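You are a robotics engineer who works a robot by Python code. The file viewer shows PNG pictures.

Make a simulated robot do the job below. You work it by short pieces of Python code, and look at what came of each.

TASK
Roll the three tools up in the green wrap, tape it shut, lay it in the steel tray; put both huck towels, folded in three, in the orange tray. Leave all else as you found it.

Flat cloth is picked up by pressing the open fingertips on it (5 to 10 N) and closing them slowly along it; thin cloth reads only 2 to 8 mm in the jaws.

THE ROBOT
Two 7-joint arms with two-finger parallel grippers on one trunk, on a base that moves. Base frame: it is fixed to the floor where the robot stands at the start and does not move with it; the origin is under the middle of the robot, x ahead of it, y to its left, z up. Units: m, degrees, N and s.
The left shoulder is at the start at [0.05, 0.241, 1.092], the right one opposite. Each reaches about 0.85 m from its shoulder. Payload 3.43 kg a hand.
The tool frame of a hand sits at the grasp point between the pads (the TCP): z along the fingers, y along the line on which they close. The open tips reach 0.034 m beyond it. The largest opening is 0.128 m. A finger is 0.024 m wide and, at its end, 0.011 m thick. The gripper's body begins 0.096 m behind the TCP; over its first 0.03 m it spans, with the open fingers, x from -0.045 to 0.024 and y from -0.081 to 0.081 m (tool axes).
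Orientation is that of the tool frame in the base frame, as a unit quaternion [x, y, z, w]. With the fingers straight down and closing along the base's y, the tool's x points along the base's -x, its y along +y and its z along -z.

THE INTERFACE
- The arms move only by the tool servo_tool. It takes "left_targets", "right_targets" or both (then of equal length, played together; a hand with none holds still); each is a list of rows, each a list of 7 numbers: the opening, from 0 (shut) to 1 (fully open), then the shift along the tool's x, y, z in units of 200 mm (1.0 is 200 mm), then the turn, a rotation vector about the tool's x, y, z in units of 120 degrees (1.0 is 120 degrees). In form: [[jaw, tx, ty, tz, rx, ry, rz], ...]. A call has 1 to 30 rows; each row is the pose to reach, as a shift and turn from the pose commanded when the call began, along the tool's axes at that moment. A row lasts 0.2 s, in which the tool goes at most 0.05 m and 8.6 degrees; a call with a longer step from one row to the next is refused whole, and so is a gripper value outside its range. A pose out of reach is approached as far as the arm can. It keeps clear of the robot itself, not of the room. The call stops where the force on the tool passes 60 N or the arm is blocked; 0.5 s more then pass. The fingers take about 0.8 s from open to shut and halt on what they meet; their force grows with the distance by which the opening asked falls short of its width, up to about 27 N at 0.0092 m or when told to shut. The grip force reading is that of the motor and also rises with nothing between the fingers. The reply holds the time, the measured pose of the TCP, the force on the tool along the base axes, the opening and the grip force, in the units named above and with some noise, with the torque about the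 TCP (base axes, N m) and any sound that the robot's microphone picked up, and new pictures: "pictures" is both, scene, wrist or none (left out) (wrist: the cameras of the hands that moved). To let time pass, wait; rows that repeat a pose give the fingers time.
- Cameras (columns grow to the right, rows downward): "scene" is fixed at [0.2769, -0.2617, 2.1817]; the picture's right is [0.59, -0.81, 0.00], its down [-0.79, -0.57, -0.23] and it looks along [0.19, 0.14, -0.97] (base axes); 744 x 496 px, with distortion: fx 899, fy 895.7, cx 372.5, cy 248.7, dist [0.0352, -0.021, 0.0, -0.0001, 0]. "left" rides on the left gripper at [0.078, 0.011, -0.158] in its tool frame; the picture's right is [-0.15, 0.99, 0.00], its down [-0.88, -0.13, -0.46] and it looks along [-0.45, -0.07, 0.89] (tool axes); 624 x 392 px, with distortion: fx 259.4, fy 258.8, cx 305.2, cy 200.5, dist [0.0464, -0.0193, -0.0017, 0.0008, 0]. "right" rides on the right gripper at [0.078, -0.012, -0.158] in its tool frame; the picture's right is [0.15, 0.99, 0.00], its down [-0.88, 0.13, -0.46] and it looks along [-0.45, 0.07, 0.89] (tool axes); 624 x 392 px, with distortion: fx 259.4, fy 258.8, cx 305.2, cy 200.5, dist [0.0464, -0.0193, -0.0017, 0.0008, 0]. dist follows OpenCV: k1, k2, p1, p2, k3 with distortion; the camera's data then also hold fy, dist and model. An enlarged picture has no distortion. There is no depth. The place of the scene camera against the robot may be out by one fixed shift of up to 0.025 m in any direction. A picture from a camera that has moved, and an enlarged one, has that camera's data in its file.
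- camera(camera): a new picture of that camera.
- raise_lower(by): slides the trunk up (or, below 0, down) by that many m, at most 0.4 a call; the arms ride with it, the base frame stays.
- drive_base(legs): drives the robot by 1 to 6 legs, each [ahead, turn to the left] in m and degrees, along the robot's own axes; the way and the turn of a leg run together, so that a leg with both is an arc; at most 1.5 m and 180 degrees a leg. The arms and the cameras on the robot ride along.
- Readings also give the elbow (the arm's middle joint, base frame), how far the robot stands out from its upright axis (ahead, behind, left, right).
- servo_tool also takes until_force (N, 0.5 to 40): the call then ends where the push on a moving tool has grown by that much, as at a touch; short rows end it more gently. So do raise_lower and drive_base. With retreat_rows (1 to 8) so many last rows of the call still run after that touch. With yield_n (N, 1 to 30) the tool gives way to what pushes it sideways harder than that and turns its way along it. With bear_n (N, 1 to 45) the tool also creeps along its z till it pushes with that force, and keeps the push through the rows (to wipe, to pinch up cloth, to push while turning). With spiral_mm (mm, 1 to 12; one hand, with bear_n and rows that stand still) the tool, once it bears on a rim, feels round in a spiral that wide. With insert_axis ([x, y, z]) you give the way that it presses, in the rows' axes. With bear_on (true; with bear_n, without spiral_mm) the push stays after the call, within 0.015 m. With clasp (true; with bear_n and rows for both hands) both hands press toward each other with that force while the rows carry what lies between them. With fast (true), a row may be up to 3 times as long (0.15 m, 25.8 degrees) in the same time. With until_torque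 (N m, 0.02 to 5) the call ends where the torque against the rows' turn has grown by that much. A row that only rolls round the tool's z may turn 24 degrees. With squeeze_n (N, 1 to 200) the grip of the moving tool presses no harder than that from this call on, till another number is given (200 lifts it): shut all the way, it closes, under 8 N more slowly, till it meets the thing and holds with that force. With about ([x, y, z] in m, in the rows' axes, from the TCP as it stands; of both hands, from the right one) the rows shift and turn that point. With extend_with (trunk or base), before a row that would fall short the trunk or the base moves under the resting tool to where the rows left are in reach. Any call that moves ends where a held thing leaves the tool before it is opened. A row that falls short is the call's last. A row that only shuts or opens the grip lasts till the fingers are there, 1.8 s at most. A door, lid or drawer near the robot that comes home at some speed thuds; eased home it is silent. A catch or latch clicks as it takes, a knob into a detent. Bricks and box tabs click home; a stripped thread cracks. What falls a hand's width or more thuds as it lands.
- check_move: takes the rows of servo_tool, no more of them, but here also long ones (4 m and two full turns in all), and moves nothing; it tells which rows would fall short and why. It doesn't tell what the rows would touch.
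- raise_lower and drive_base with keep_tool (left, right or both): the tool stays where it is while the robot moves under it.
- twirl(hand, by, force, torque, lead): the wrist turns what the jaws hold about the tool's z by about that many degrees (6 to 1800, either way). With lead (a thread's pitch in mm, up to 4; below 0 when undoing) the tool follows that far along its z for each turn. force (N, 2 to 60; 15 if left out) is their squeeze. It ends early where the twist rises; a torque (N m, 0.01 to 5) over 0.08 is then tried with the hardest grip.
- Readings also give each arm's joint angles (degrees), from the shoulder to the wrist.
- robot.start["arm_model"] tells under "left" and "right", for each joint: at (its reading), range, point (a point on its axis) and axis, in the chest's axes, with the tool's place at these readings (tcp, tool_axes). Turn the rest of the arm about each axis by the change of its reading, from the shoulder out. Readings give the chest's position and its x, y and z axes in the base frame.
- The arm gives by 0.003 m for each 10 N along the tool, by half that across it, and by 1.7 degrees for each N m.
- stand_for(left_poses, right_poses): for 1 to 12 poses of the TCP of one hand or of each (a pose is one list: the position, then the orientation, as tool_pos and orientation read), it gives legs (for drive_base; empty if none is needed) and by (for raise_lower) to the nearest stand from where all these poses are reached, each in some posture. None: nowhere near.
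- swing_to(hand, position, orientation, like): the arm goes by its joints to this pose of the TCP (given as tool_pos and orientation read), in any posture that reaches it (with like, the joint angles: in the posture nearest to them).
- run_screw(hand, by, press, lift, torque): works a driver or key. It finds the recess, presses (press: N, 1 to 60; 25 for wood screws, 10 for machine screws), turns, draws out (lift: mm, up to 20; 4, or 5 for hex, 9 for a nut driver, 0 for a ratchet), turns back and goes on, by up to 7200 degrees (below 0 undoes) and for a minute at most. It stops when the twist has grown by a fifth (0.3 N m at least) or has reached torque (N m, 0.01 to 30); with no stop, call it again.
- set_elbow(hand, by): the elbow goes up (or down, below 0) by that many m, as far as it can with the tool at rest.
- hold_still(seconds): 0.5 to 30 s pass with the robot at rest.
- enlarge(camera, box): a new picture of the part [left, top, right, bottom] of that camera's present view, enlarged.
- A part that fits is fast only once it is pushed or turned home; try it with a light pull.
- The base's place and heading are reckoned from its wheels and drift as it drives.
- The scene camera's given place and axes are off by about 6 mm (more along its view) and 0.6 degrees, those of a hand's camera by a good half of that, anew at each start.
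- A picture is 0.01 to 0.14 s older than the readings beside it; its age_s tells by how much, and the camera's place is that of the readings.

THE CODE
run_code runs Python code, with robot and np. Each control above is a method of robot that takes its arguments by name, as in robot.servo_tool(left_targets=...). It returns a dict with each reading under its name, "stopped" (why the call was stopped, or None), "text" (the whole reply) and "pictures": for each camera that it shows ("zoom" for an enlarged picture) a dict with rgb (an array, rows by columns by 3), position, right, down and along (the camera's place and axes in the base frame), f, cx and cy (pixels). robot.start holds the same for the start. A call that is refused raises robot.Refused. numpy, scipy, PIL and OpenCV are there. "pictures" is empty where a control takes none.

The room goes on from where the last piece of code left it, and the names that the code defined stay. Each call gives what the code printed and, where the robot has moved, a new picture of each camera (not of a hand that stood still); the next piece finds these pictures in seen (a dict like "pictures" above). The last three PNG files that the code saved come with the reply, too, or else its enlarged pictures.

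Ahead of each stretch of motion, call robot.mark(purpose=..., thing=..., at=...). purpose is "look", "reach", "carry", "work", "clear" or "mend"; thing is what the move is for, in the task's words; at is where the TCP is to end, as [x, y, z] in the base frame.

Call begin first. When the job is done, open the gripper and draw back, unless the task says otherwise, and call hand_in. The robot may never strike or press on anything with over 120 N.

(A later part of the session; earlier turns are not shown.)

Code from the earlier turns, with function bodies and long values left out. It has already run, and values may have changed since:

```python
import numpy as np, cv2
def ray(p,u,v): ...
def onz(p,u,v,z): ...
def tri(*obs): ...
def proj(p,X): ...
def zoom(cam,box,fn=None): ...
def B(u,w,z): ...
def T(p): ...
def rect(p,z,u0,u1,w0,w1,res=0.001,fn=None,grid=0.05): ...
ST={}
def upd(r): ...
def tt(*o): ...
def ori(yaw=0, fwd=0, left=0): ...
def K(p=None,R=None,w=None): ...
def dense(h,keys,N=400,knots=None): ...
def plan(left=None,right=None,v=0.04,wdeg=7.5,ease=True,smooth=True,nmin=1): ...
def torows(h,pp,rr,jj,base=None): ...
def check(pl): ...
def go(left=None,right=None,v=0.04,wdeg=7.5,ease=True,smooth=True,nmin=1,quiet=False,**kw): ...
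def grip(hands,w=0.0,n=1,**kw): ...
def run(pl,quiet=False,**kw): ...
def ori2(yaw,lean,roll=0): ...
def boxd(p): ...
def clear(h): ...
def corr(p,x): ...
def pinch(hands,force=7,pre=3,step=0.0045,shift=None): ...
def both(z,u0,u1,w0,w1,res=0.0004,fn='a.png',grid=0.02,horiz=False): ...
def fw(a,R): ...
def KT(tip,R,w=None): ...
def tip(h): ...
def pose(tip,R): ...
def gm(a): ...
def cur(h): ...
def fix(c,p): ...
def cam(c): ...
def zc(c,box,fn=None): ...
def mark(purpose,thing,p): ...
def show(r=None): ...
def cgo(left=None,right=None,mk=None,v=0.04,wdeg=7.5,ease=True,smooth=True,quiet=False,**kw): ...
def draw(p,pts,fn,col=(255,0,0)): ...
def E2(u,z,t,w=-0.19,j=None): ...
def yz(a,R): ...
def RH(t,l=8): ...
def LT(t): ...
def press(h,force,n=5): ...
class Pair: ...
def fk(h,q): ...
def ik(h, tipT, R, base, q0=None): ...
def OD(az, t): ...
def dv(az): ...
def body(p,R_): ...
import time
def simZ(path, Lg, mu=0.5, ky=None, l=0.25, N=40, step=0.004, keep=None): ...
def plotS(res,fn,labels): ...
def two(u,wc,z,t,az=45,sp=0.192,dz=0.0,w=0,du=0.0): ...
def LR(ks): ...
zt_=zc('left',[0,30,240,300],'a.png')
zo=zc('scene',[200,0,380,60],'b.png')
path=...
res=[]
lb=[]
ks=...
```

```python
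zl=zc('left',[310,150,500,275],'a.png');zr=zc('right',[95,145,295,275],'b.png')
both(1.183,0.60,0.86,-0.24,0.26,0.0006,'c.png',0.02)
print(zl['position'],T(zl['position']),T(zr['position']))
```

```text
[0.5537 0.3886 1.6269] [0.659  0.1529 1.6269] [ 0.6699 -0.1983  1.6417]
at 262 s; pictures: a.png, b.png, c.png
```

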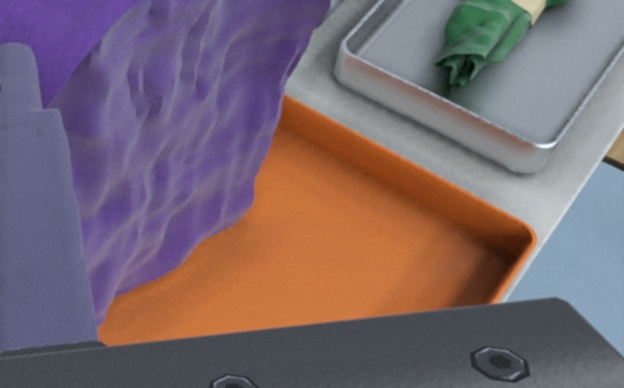

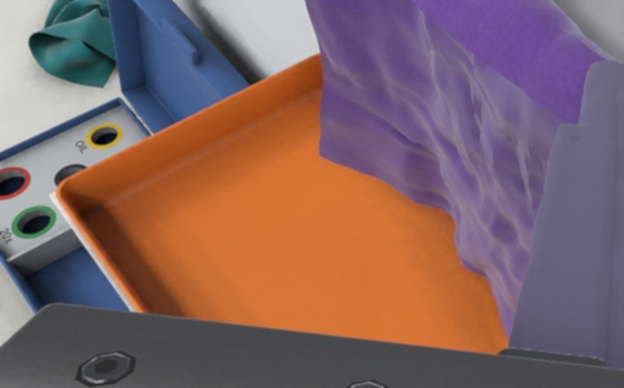

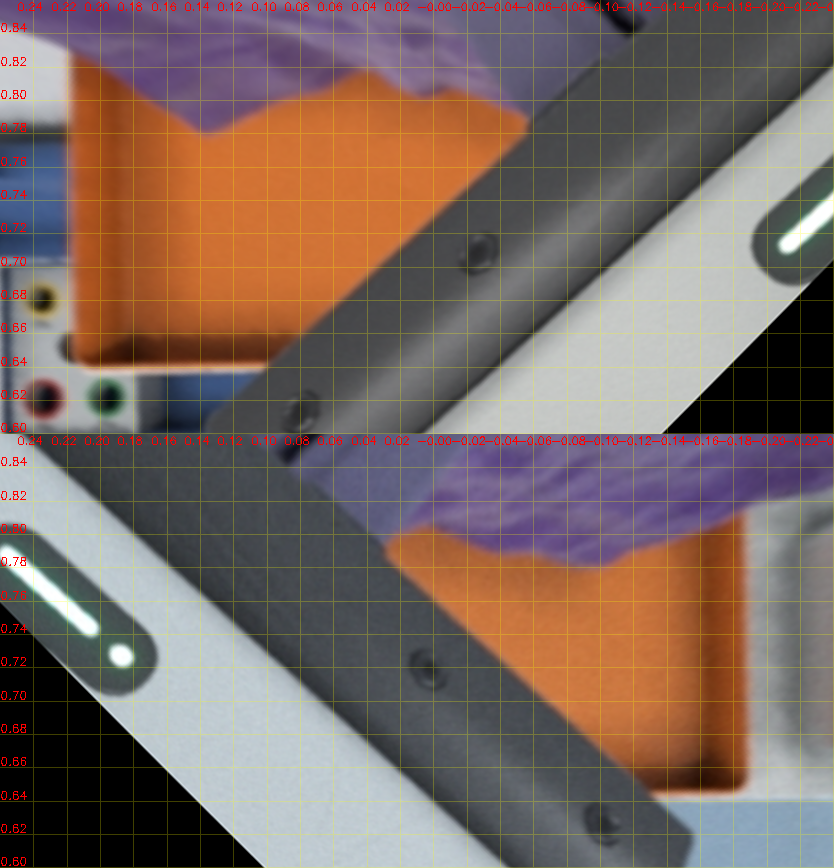

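```python
ks=[two(0.762,-0.005,1.455,60,az=43,dz=-0.042,sp=0.186)]
cgo(*LR(ks),mk=('work','purple huck towel'),v=0.012)
time.sleep(1.0)
zl=zc('left',[310,150,500,275],'a.png');zr=zc('right',[95,145,295,275],'b.png')
both(1.163,0.60,0.86,-0.24,0.26,0.0006,'c.png',0.02)
```

```text
left tip=[0.762  0.0882 1.4339] x=[ 0.37 -0.34  0.87] z=[ 0.63 -0.59 -0.5 ] w=0.0022 ff=27.0 F=[-0.4  2.2  0.3] J=[116.5, 38.7, -56.6, 46.5, -79.6, 87.1, -23.8] elbow=[0.4  0.25 1.34]
right tip=[ 0.7615 -0.0984  1.4758] x=[0.37 0.34 0.87] z=[ 0.64  0.59 -0.5 ] w=0.0018 ff=26.9 F=[-5.   2.8  0.5] J=[131.6, 0.1, -87.0, 32.3, -64.3, 65.3, -2.2] elbow=[ 0.4  -0.4   1.43]
t=263.3 stopped=None chest=[ 0.1212 -0.1742  1.2222]
at 264 s; pictures: scene, right, left, a.png, b.png, c.png
```

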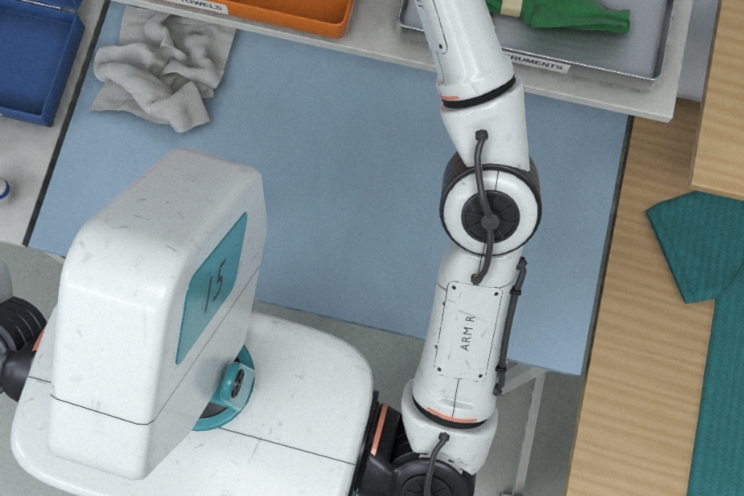

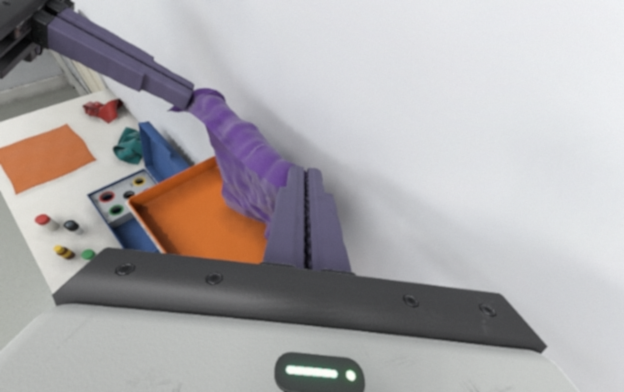

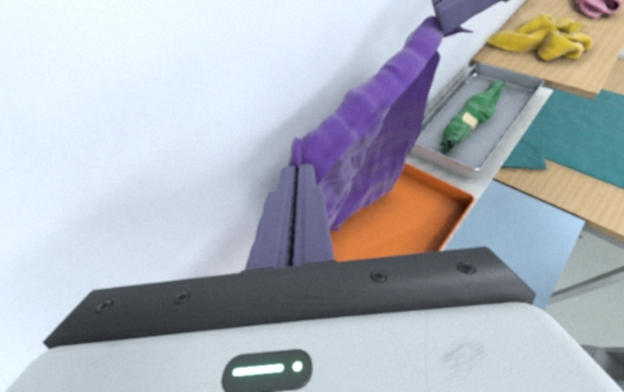

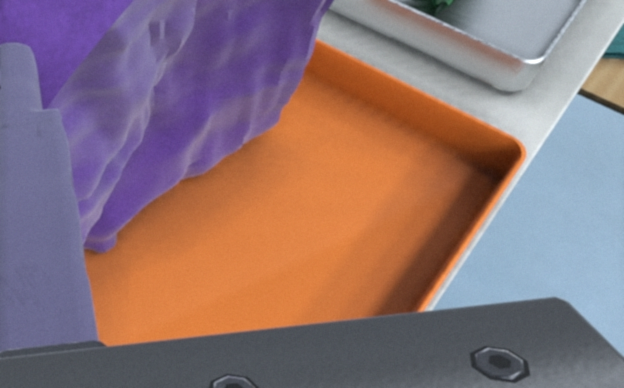

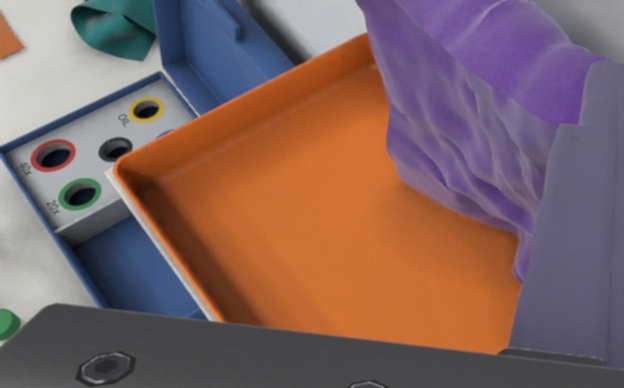

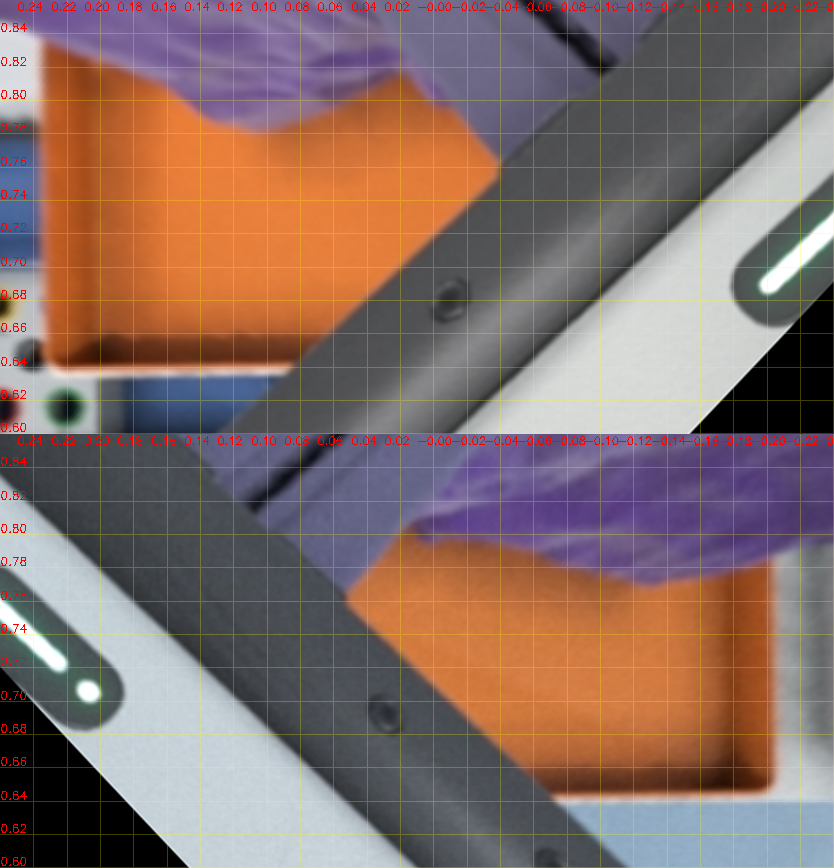

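```python
def metr(o):
    f=o[-1];x=f[::-1,0]  # from free edge
    n=len(x);i1=np.argmin(x[:int(n*0.62)]);i2=i1+np.argmax(x[i1:])
    return x[0],x[i1],x[i2]
PS=[(0.012,None),(0.018,None),(0.023,None),(0.015,60),(0.024,60),(0.018,30),(0.028,30)]
def mk(p): return [(0.105,0.312),(0.09,0.295),(0.06,0.27),(p[0],p[1]),(p[2],p[3]),(p[4],p[5]),(p[6],p[7]),(p[8],p[9]),(0.027,0.015)]
def cost(p):
    m=np.array([metr(simZ(mk(p),Lg,ky=ky,step=0.01,l=0.31,N=31)) for Lg,ky in PS])
    return ((m[:,0]-m[:,2])**2+(m[:,1]-0.002)**2).mean()**0.5,m
p0=np.array([0.01,0.21,0.05,0.16,0.125,0.095,0.125,0.065,0.08,0.055])
t0=time.time();best,m=cost(p0);print(best,np.round(m,3),time.time()-t0)
rng=np.random.default_rng(0)
while time.time()-t0<45:
    p=p0+rng.normal(0,0.007,10)*(rng.random(10)<0.5);p[[4,6]]=np.minimum(p[[4,6]],0.14)
    c_,m_=cost(p)
    if c_<best: best,p0,m=c_,p,m_
print(best,np.round(p0,3));print(np.round(m,3))
plotS([simZ(mk(p0),Lg,ky=ky,step=0.005,l=0.31,N=48) for Lg,ky in PS],'a.png',[str(x) for x in PS])
```

```text
0.016997724263422546 [[ 0.105 -0.004  0.104]
 [ 0.106  0.001  0.104]
 [ 0.106  0.006  0.107]
 [ 0.106 -0.014  0.096]
 [ 0.106 -0.013  0.092]
 [ 0.106 -0.014  0.095]
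 [ 0.107 -0.018  0.087]] 1.8633034229278564
0.01217187827746245 [0.017 0.224 0.056 0.176 0.118 0.092 0.135 0.065 0.081 0.04 ]
[[ 0.105  0.006  0.113]
 [ 0.105  0.007  0.108]
 [ 0.106  0.007  0.108]
 [ 0.105 -0.005  0.105]
 [ 0.106 -0.014  0.094]
 [ 0.105 -0.005  0.105]
 [ 0.106 -0.014  0.092]]
at 264 s; pictures: a.png
```

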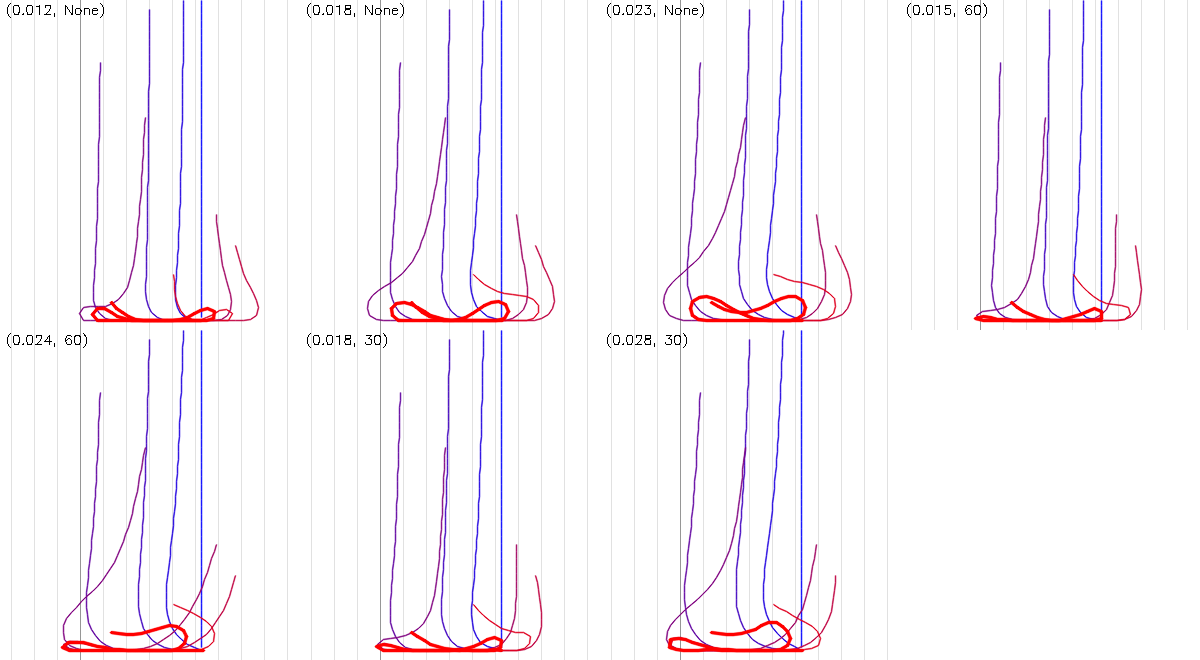

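```python
ks=[two(0.74,-0.003,1.437,57,az=44,dz=-0.040,sp=0.186),two(0.71,0.0,1.412,52,az=45,dz=-0.036,sp=0.188),two(0.672,0.0,1.36,46,az=45,dz=-0.03,sp=0.189)]
cgo(*LR(ks),mk=('work','purple huck towel'),v=0.016)
zl=zc('left',[290,120,500,275],'a.png');zr=zc('right',[110,120,320,275],'b.png')
both(1.148,0.60,0.86,-0.24,0.26,0.0006,'c.png',0.02)
```

```text
left tip=[0.6717 0.095  1.3446] x=[ 0.49 -0.49  0.72] z=[ 0.51 -0.51 -0.69] w=0.0022 ff=27.6 F=[-0.1  2.1  0.8] J=[111.9, 53.8, -60.1, 75.5, -74.5, 94.1, -11.3] elbow=[0.36 0.3  1.3 ]
right tip=[ 0.6714 -0.0947  1.3755] x=[0.5  0.49 0.72] z=[ 0.5   0.51 -0.7 ] w=0.0018 ff=27.2 F=[-2.7  2.9  0.5] J=[134.3, 11.1, -92.6, 64.2, -62.5, 68.5, 14.5] elbow=[ 0.39 -0.46  1.44]
t=266.2 stopped=None chest=[ 0.1212 -0.174   1.2212]
at 266 s; pictures: scene, right, left, a.png, b.png, c.png
```

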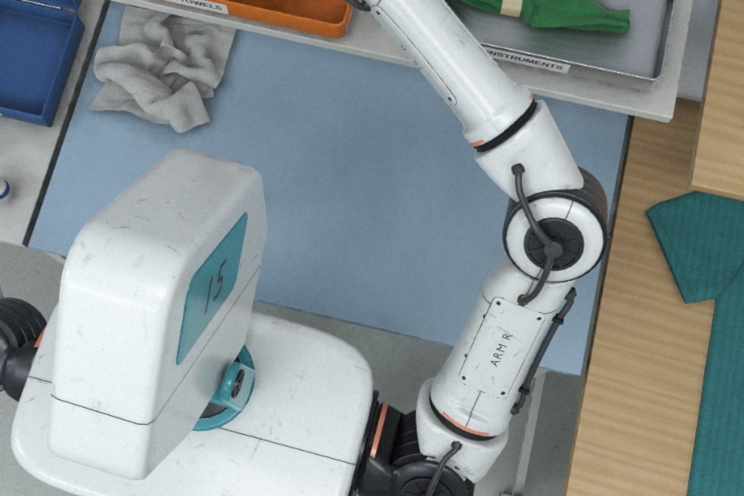

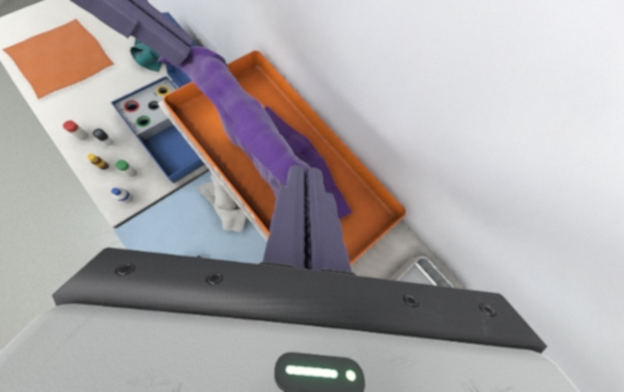

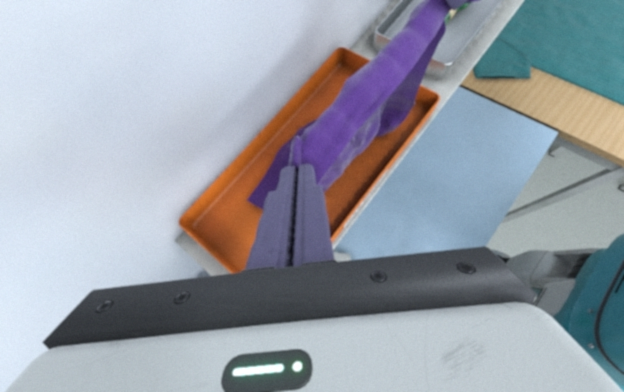

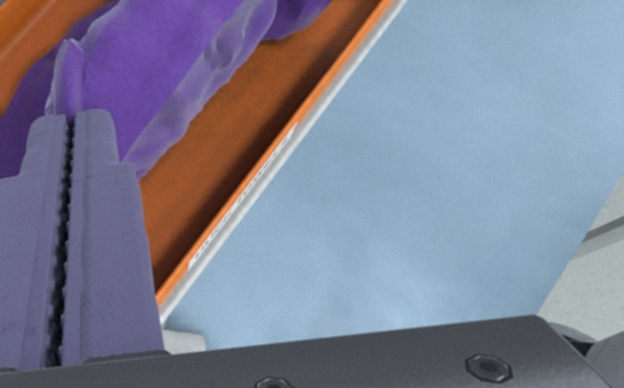

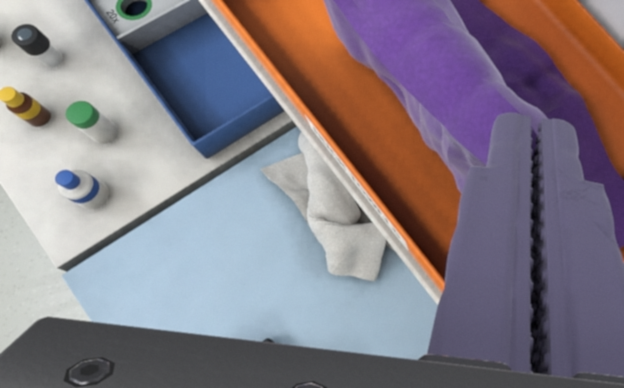

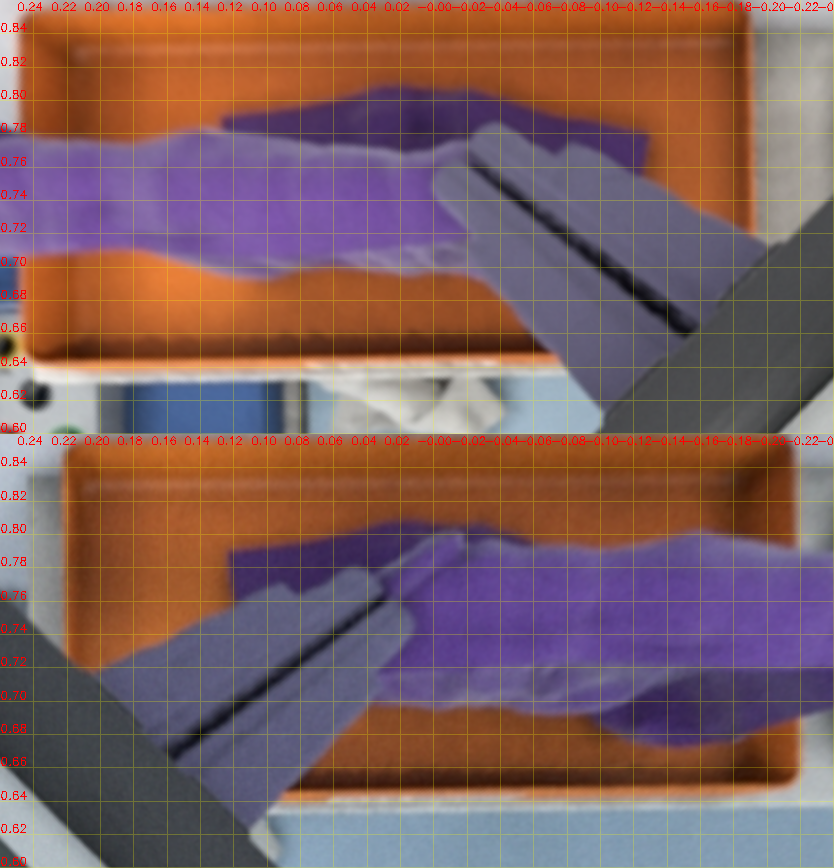

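```python
ks=[two(0.685,0.0,1.338,45,dz=-0.028,sp=0.189),two(0.728,0.0,1.305,44,dz=-0.024,sp=0.189),two(0.79,0.0,1.232,42,dz=-0.016,sp=0.19)]
cgo(*LR(ks),mk=('work','purple huck towel'),v=0.018)
zl=zc('left',[250,20,500,275],'a.png');zr=zc('right',[110,20,360,275],'b.png')
both(1.155,0.60,0.86,-0.24,0.26,0.0006,'c.png',0.02)
```

```text
left tip=[0.7912 0.0946 1.2242] x=[ 0.53 -0.53  0.67] z=[ 0.47 -0.47 -0.74] w=0.0022 ff=26.9 F=[-1.6 -0.5  1.9] J=[100.8, 42.4, -65.2, 56.0, -81.2, 84.3, -27.5] elbow=[0.41 0.26 1.27]
right tip=[ 0.7914 -0.0951  1.2398] x=[0.52 0.53 0.67] z=[ 0.48  0.47 -0.74] w=0.0018 ff=27.1 F=[-3.1  3.1 -0.4] J=[116.5, 2.3, -96.7, 46.1, -67.0, 62.0, -0.4] elbow=[ 0.45 -0.41  1.36]
t=269.5 stopped=None chest=[ 0.1212 -0.1739  1.2212]
at 270 s; pictures: scene, right, left, a.png, b.png, c.png
```

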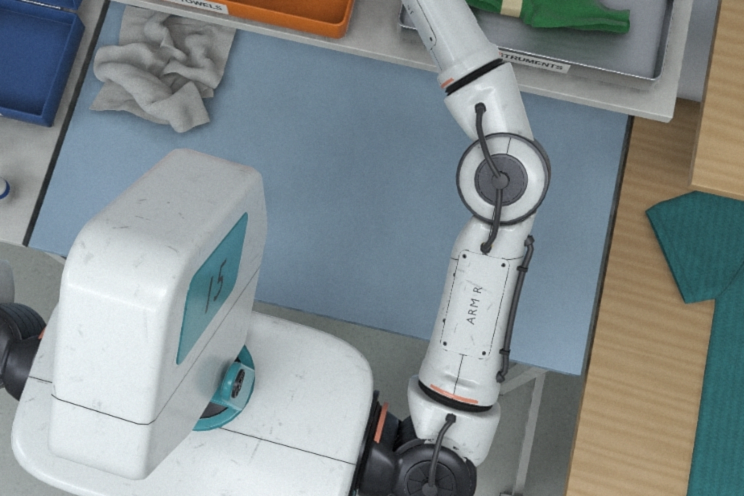

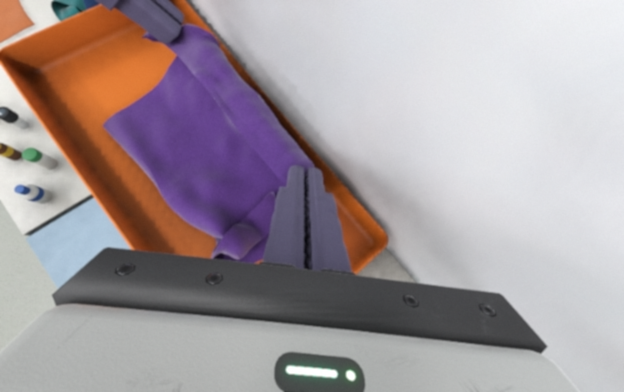

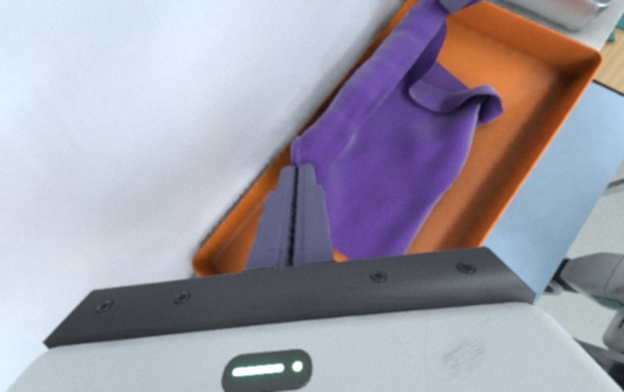

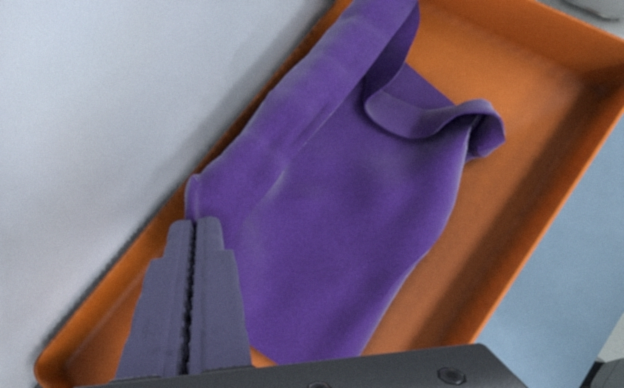

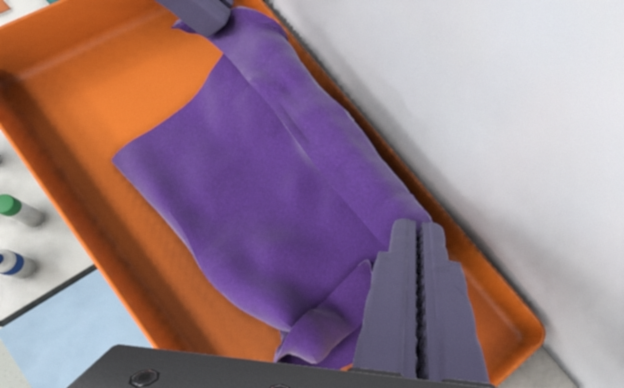

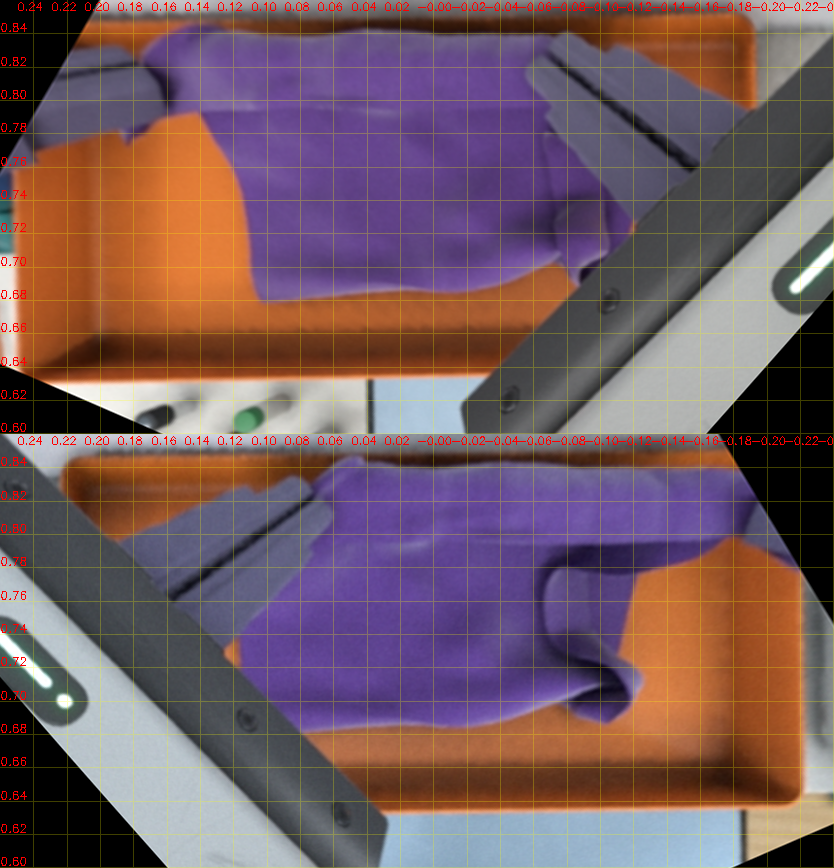

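```python
zl=zc('left',[380,0,520,140],'a.png');zr=zc('right',[190,170,320,275],'b.png');zr2=zc('right',[100,0,260,110],'c.png')
```

```text
at 270 s; pictures: a.png, b.png, c.png
```

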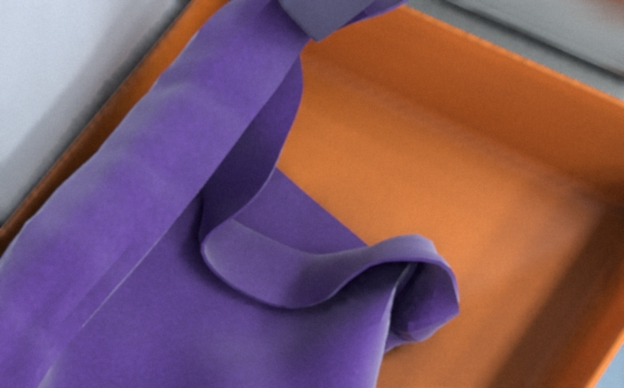

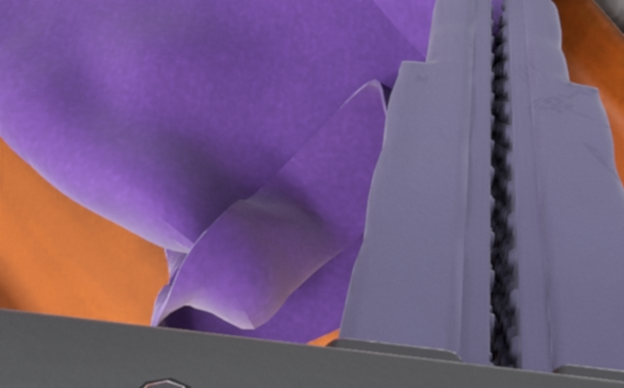

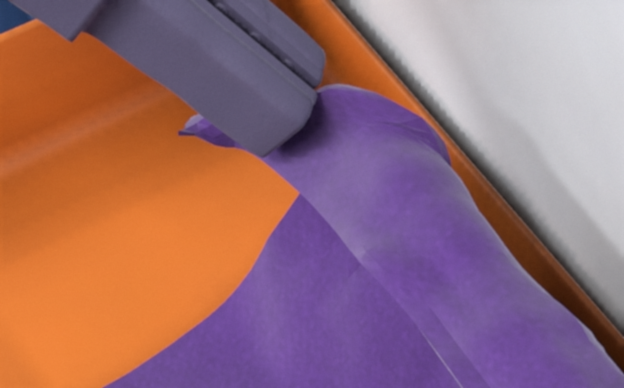

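```python
NL,NR=OD(-54,20),OD(49,10)
def two2(u,wc,z,tau,sp=0.19,dz=0.0,w=0,du=0.0,NL_=None,NR_=None):
    return KT((u+du/2,wc+sp/2,z+dz/2),fw(tau,NL if NL_ is None else NL_),w),KT((u-du/2,wc-sp/2,z-dz/2),fw(tau,NR if NR_ is None else NR_),w)
for tau in (30,40,50):
    ks=[two(0.745,0.0,1.295,43,dz=-0.018,sp=0.19),two2(0.695,0.0,1.36,tau-8,dz=-0.015),two2(0.72,0.0,1.42,tau,dz=-0.015)]
    print(tau,end=' ');check(plan(*LR(ks),v=0.02))
for tau in (20,30,40):
    ks=[two2(0.75,0.0,1.28,tau,dz=-0.01),two2(0.80,0.0,1.215,tau,dz=-0.01),two2(0.715,0.0,1.16,10,dz=0)]
    print(tau,end=' ');check(plan(*LR(ks),v=0.02))
```

```text
30 rows 13 check: right hand would fall short: row 8, 9, 10, 11, 12, 13 (row 8: the arm would meet the robot's body; short by 0.005 m and 1.0 degrees; no clear posture reaches the last pose from here; it does with the base 0.2 m ahead and 0.0 to the left; it does with the tool turned by [26.0, -11.0, 11.0] degrees about the base axes; with extend_with the robot looks for a place from which the rows are in reach)
40 rows 13 check: right hand would fall short: row 12, 13 (row 12: the arm would meet the robot's body; short by 0.004 m and 1.0 degrees; no clear posture reaches the last pose from here; it does with the base 0.1 m ahead and 0.0 to the left; it does with the tool turned by [12.0, -6.0, 7.0] degrees about the base axes; with extend_with the robot looks for a place from which the rows are in reach)
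50 rows 13 check: every row is in reach
20 rows 14 check: right hand would fall short: row 3, 4, 5, 6, 7, 8, 9, 10, 11, 12 (row 3: the arm would meet the robot's body; short by 0.005 m and 2.0 degrees; another posture of the arm reaches the last pose; with extend_with the robot looks for a place from which the rows are in reach)
30 rows 14 check: right hand would fall short: row 10, 11 (row 10: the arm would meet the robot's body; short by 0.014 m and 4.0 degrees; another posture of the arm reaches the last pose; with extend_with the robot looks for a place from which the rows are in reach)
40 rows 15 check: every row is in reach
at 270 s; pictures: scene
```

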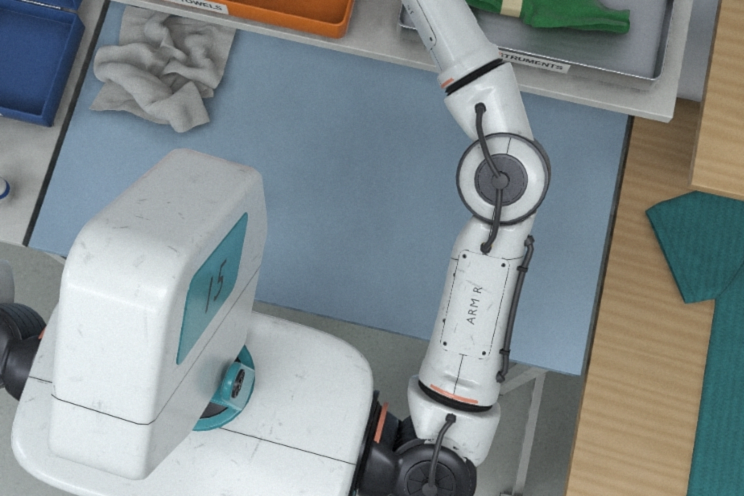

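```python
mark('mend','purple huck towel',cur('right')[0])
r=upd(robot.drive_base(legs=[[0.0,13]],keep_tool='both'));print(r['stopped']);show()
print([l for l in r['text'].split('\n') if 'robot x' in l])
both(1.183,0.60,0.86,-0.24,0.26,0.0006,'c.png',0.02)
for tau in (25,30,35,40):
    ks=[two(0.745,0.0,1.295,41,az=38,dz=-0.018,sp=0.19),two2(0.695,0.0,1.36,tau-4,dz=-0.015),two2(0.72,0.0,1.42,tau,dz=-0.015)]
    print(tau,end=' ');check(plan(*LR(ks),v=0.02))
for tau in (20,25,30):
    ks=[two2(0.75,0.0,1.28,tau,dz=-0.01),two2(0.80,0.0,1.215,tau,dz=-0.01),two2(0.715,0.0,1.16,10,dz=0)]
    print(tau,end=' ');check(plan(*LR(ks),v=0.02))
```

```text
None
left tip=[0.7926 0.0911 1.2244] x=[ 0.53 -0.53  0.67] z=[ 0.47 -0.47 -0.74] w=0.0022 ff=26.9 F=[ 0.1  0.5 -0.4] J=[104.7, 13.7, -65.6, 24.5, -80.2, 84.0, -42.4] elbow=[0.39 0.19 1.31]
right tip=[ 0.7921 -0.0983  1.2406] x=[0.52 0.53 0.67] z=[ 0.48  0.47 -0.74] w=0.0018 ff=27.0 F=[-3.4  1.4 -0.7] J=[122.2, 24.5, -103.2, 68.4, -71.6, 60.0, 11.8] elbow=[ 0.49 -0.46  1.37]
t=272.4 stopped=None chest=[ 0.1212 -0.1743  1.2218]
['robot x, y, heading: [0.1828, -0.1158, 34.1]']
25 rows 13 check: right hand would fall short: row 12, 13 (row 12: the arm is stretched; short by 0.013 m and 1.0 degrees; no clear posture reaches the last pose from here; it does with the base 0.1 m ahead and 0.0 to the left; it does with the tool turned by [26.0, -11.0, 10.0] degrees about the base axes; with extend_with the robot looks for a place from which the rows are in reach)
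30 rows 13 check: every row is in reach
35 rows 13 check: every row is in reach
40 rows 13 check: every row is in reach
20 rows 14 check: every row is in reach
25 rows 14 check: every row is in reach
30 rows 14 check: every row is in reach
at 273 s; pictures: scene, c.png
```

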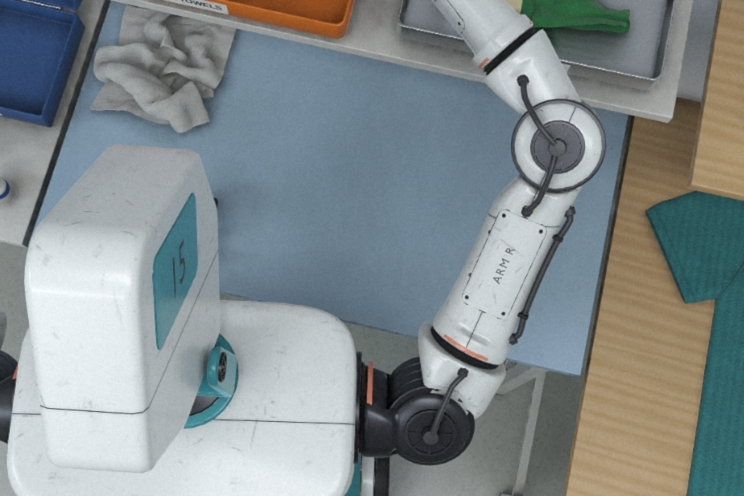

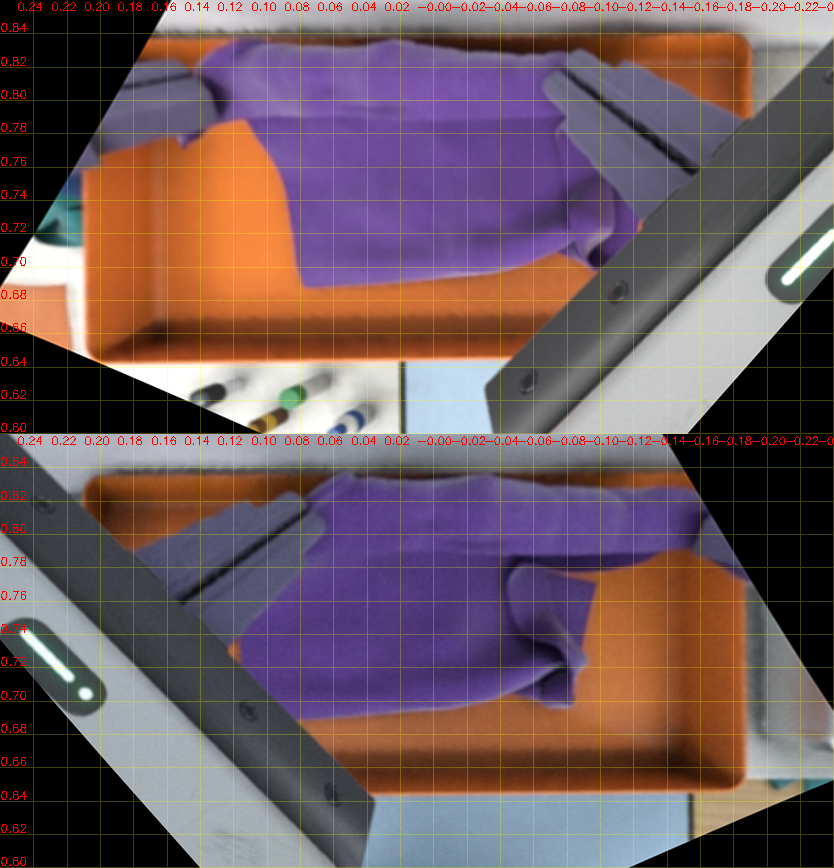

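```python
ks=[two2(0.75,0.0,1.295,24,dz=-0.012,sp=0.19),two2(0.70,0.0,1.36,27,dz=-0.012),two2(0.72,0.0,1.415,32,dz=-0.012)]
cgo(*LR(ks),mk=('mend','purple huck towel'),v=0.02,wdeg=5)
zl=zc('left',[200,0,520,230],'a.png');zr=zc('right',[100,0,420,230],'b.png')
both(1.15,0.60,0.86,-0.24,0.26,0.0006,'c.png',0.02)
```

```text
left tip=[0.7196 0.0936 1.4093] x=[ 0.28 -0.76  0.59] z=[ 0.66 -0.29 -0.69] w=0.0022 ff=27.0 F=[-0.8 -1.6 -0.1] J=[121.5, 22.1, -66.4, 47.2, -87.2, 89.1, -38.5] elbow=[0.34 0.22 1.38]
right tip=[ 0.7186 -0.0938  1.4209] x=[0.45 0.74 0.49] z=[ 0.62  0.13 -0.78] w=0.0018 ff=26.9 F=[-1.4  5.8 -1.4] J=[140.6, -2.1, -102.6, 35.2, -72.9, 92.0, -2.8] elbow=[ 0.41 -0.33  1.46]
t=276.0 stopped=None chest=[ 0.1213 -0.174   1.2218]
at 277 s; pictures: scene, right, left, a.png, b.png, c.png
```

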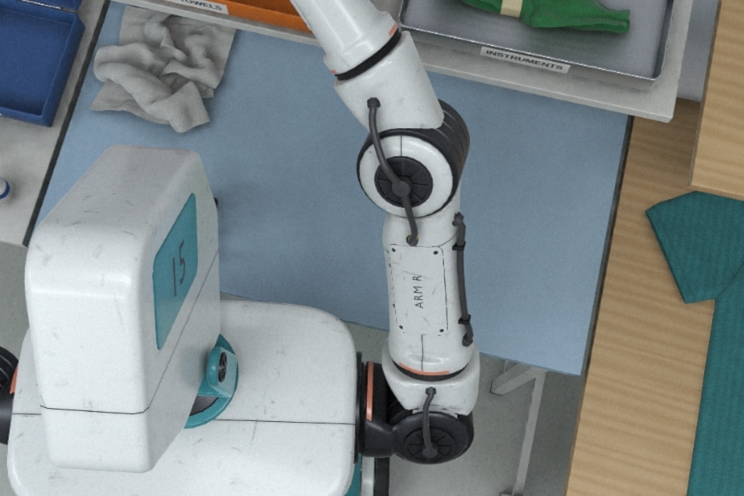

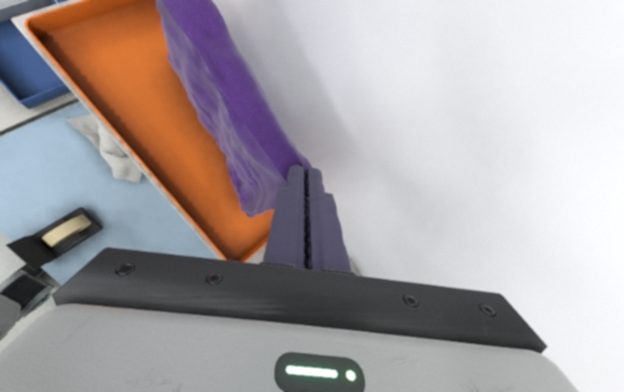

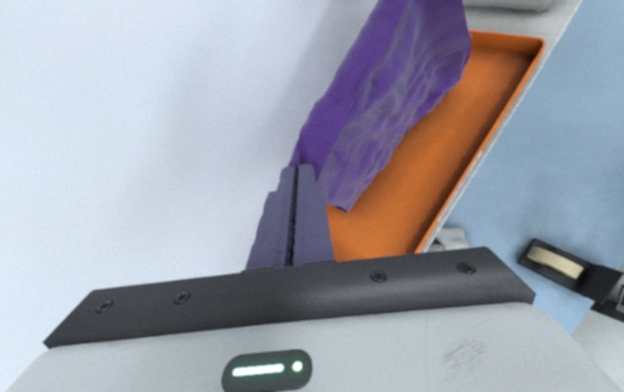

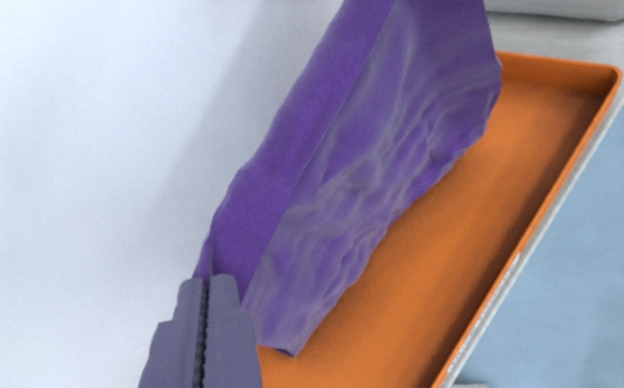

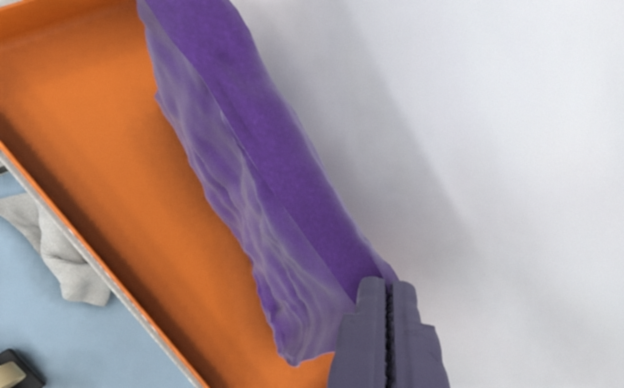

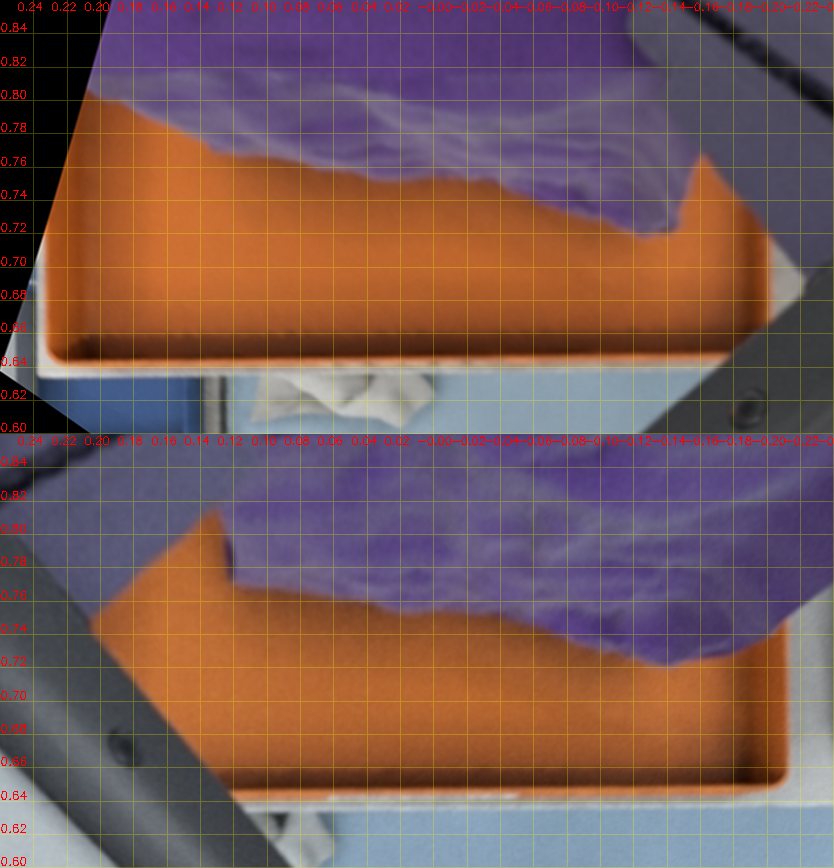

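```python
def onw(p,u,v,w):
    o,d=ray(p,u,v);o=T(o);d=T(d);return o+d*(w-o[1])/d[1]
zl=zc('left',[380,0,520,110],'a.png');zr=zc('right',[200,130,320,230],'b.png')
l=cam('left');r_=cam('right')
for px in [(462,0),(466,20),(471,40),(470,55),(463,78)]:
    print(px,[np.round(onw(l,*px,w),3).tolist() for w in(-0.12,-0.14)])
for px in [(274,209),(262,213),(252,217),(243,210)]:
    print(px,[np.round(T(onz(r_,*px,z_)),3).tolist() for z_ in(1.16,1.2,1.25)])
```

```text
(462, 0) [[0.709, -0.12, 1.324], [0.72, -0.14, 1.298]]
(466, 20) [[0.705, -0.12, 1.299], [0.715, -0.14, 1.271]]
(471, 40) [[0.699, -0.12, 1.27], [0.709, -0.14, 1.239]]
(470, 55) [[0.699, -0.12, 1.244], [0.709, -0.14, 1.21]]
(463, 78) [[0.706, -0.12, 1.192], [0.717, -0.14, 1.153]]
(274, 209) [[0.765, -0.159, 1.16], [0.752, -0.15, 1.2], [0.737, -0.138, 1.25]]
(262, 213) [[0.742, -0.151, 1.16], [0.732, -0.142, 1.2], [0.719, -0.132, 1.25]]
(252, 217) [[0.724, -0.146, 1.16], [0.715, -0.137, 1.2], [0.704, -0.127, 1.25]]
(243, 210) [[0.719, -0.126, 1.16], [0.71, -0.12, 1.2], [0.7, -0.112, 1.25]]
at 277 s; pictures: a.png, b.png
```

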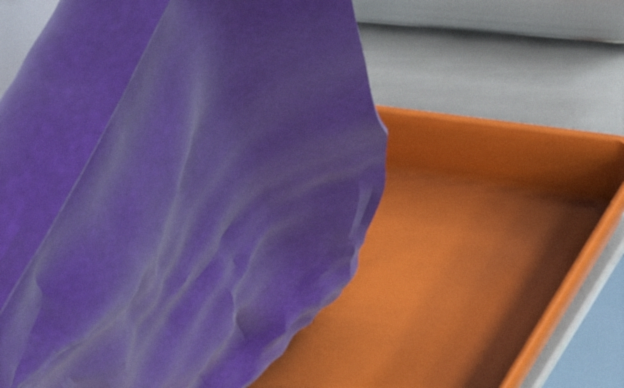

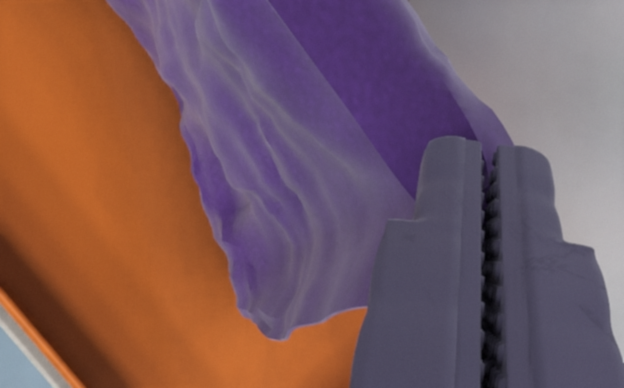

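```python
def mk2(pts): return [(0.105,0.312),(0.09,0.295),(0.06,0.27)]+pts+[(0.081,0.042),(0.027,0.015)]
cands={'a':[(0.02,0.215),(0.085,0.19),(0.12,0.135),(0.125,0.07)],'b':[(0.02,0.205),(0.085,0.18),(0.12,0.125),(0.125,0.07)]}
for k,pts in cands.items():
    res=[simZ(mk2(pts),Lg,ky=ky,step=0.006,l=0.31,N=40) for Lg,ky in PS]
    print(k,np.round([metr(o) for o in res],3).tolist());plotS(res,k+'.png',[str(x) for x in PS])
NR=OD(60,7)
ks=[two2(0.70,0.0,1.39,30,dz=-0.035),two2(0.685,0.0,1.35,26,dz=-0.035),two2(0.75,0.0,1.325,30,dz=-0.03),two2(0.79,0.0,1.27,30,dz=-0.022)]
check(plan(*LR(ks),v=0.02))
```

```text
a [[0.106, 0.032, 0.138], [0.106, 0.03, 0.132], [0.106, 0.027, 0.125], [0.106, 0.013, 0.122], [0.106, 0.006, 0.113], [0.106, 0.011, 0.118], [0.106, 0.005, 0.112]]
b [[0.106, 0.026, 0.131], [0.106, 0.027, 0.128], [0.106, 0.024, 0.122], [0.106, 0.006, 0.115], [0.107, -0.001, 0.106], [0.106, 0.006, 0.114], [0.106, -0.002, 0.105]]
rows 13 check: every row is in reach
at 277 s; pictures: scene, a.png, b.png
```

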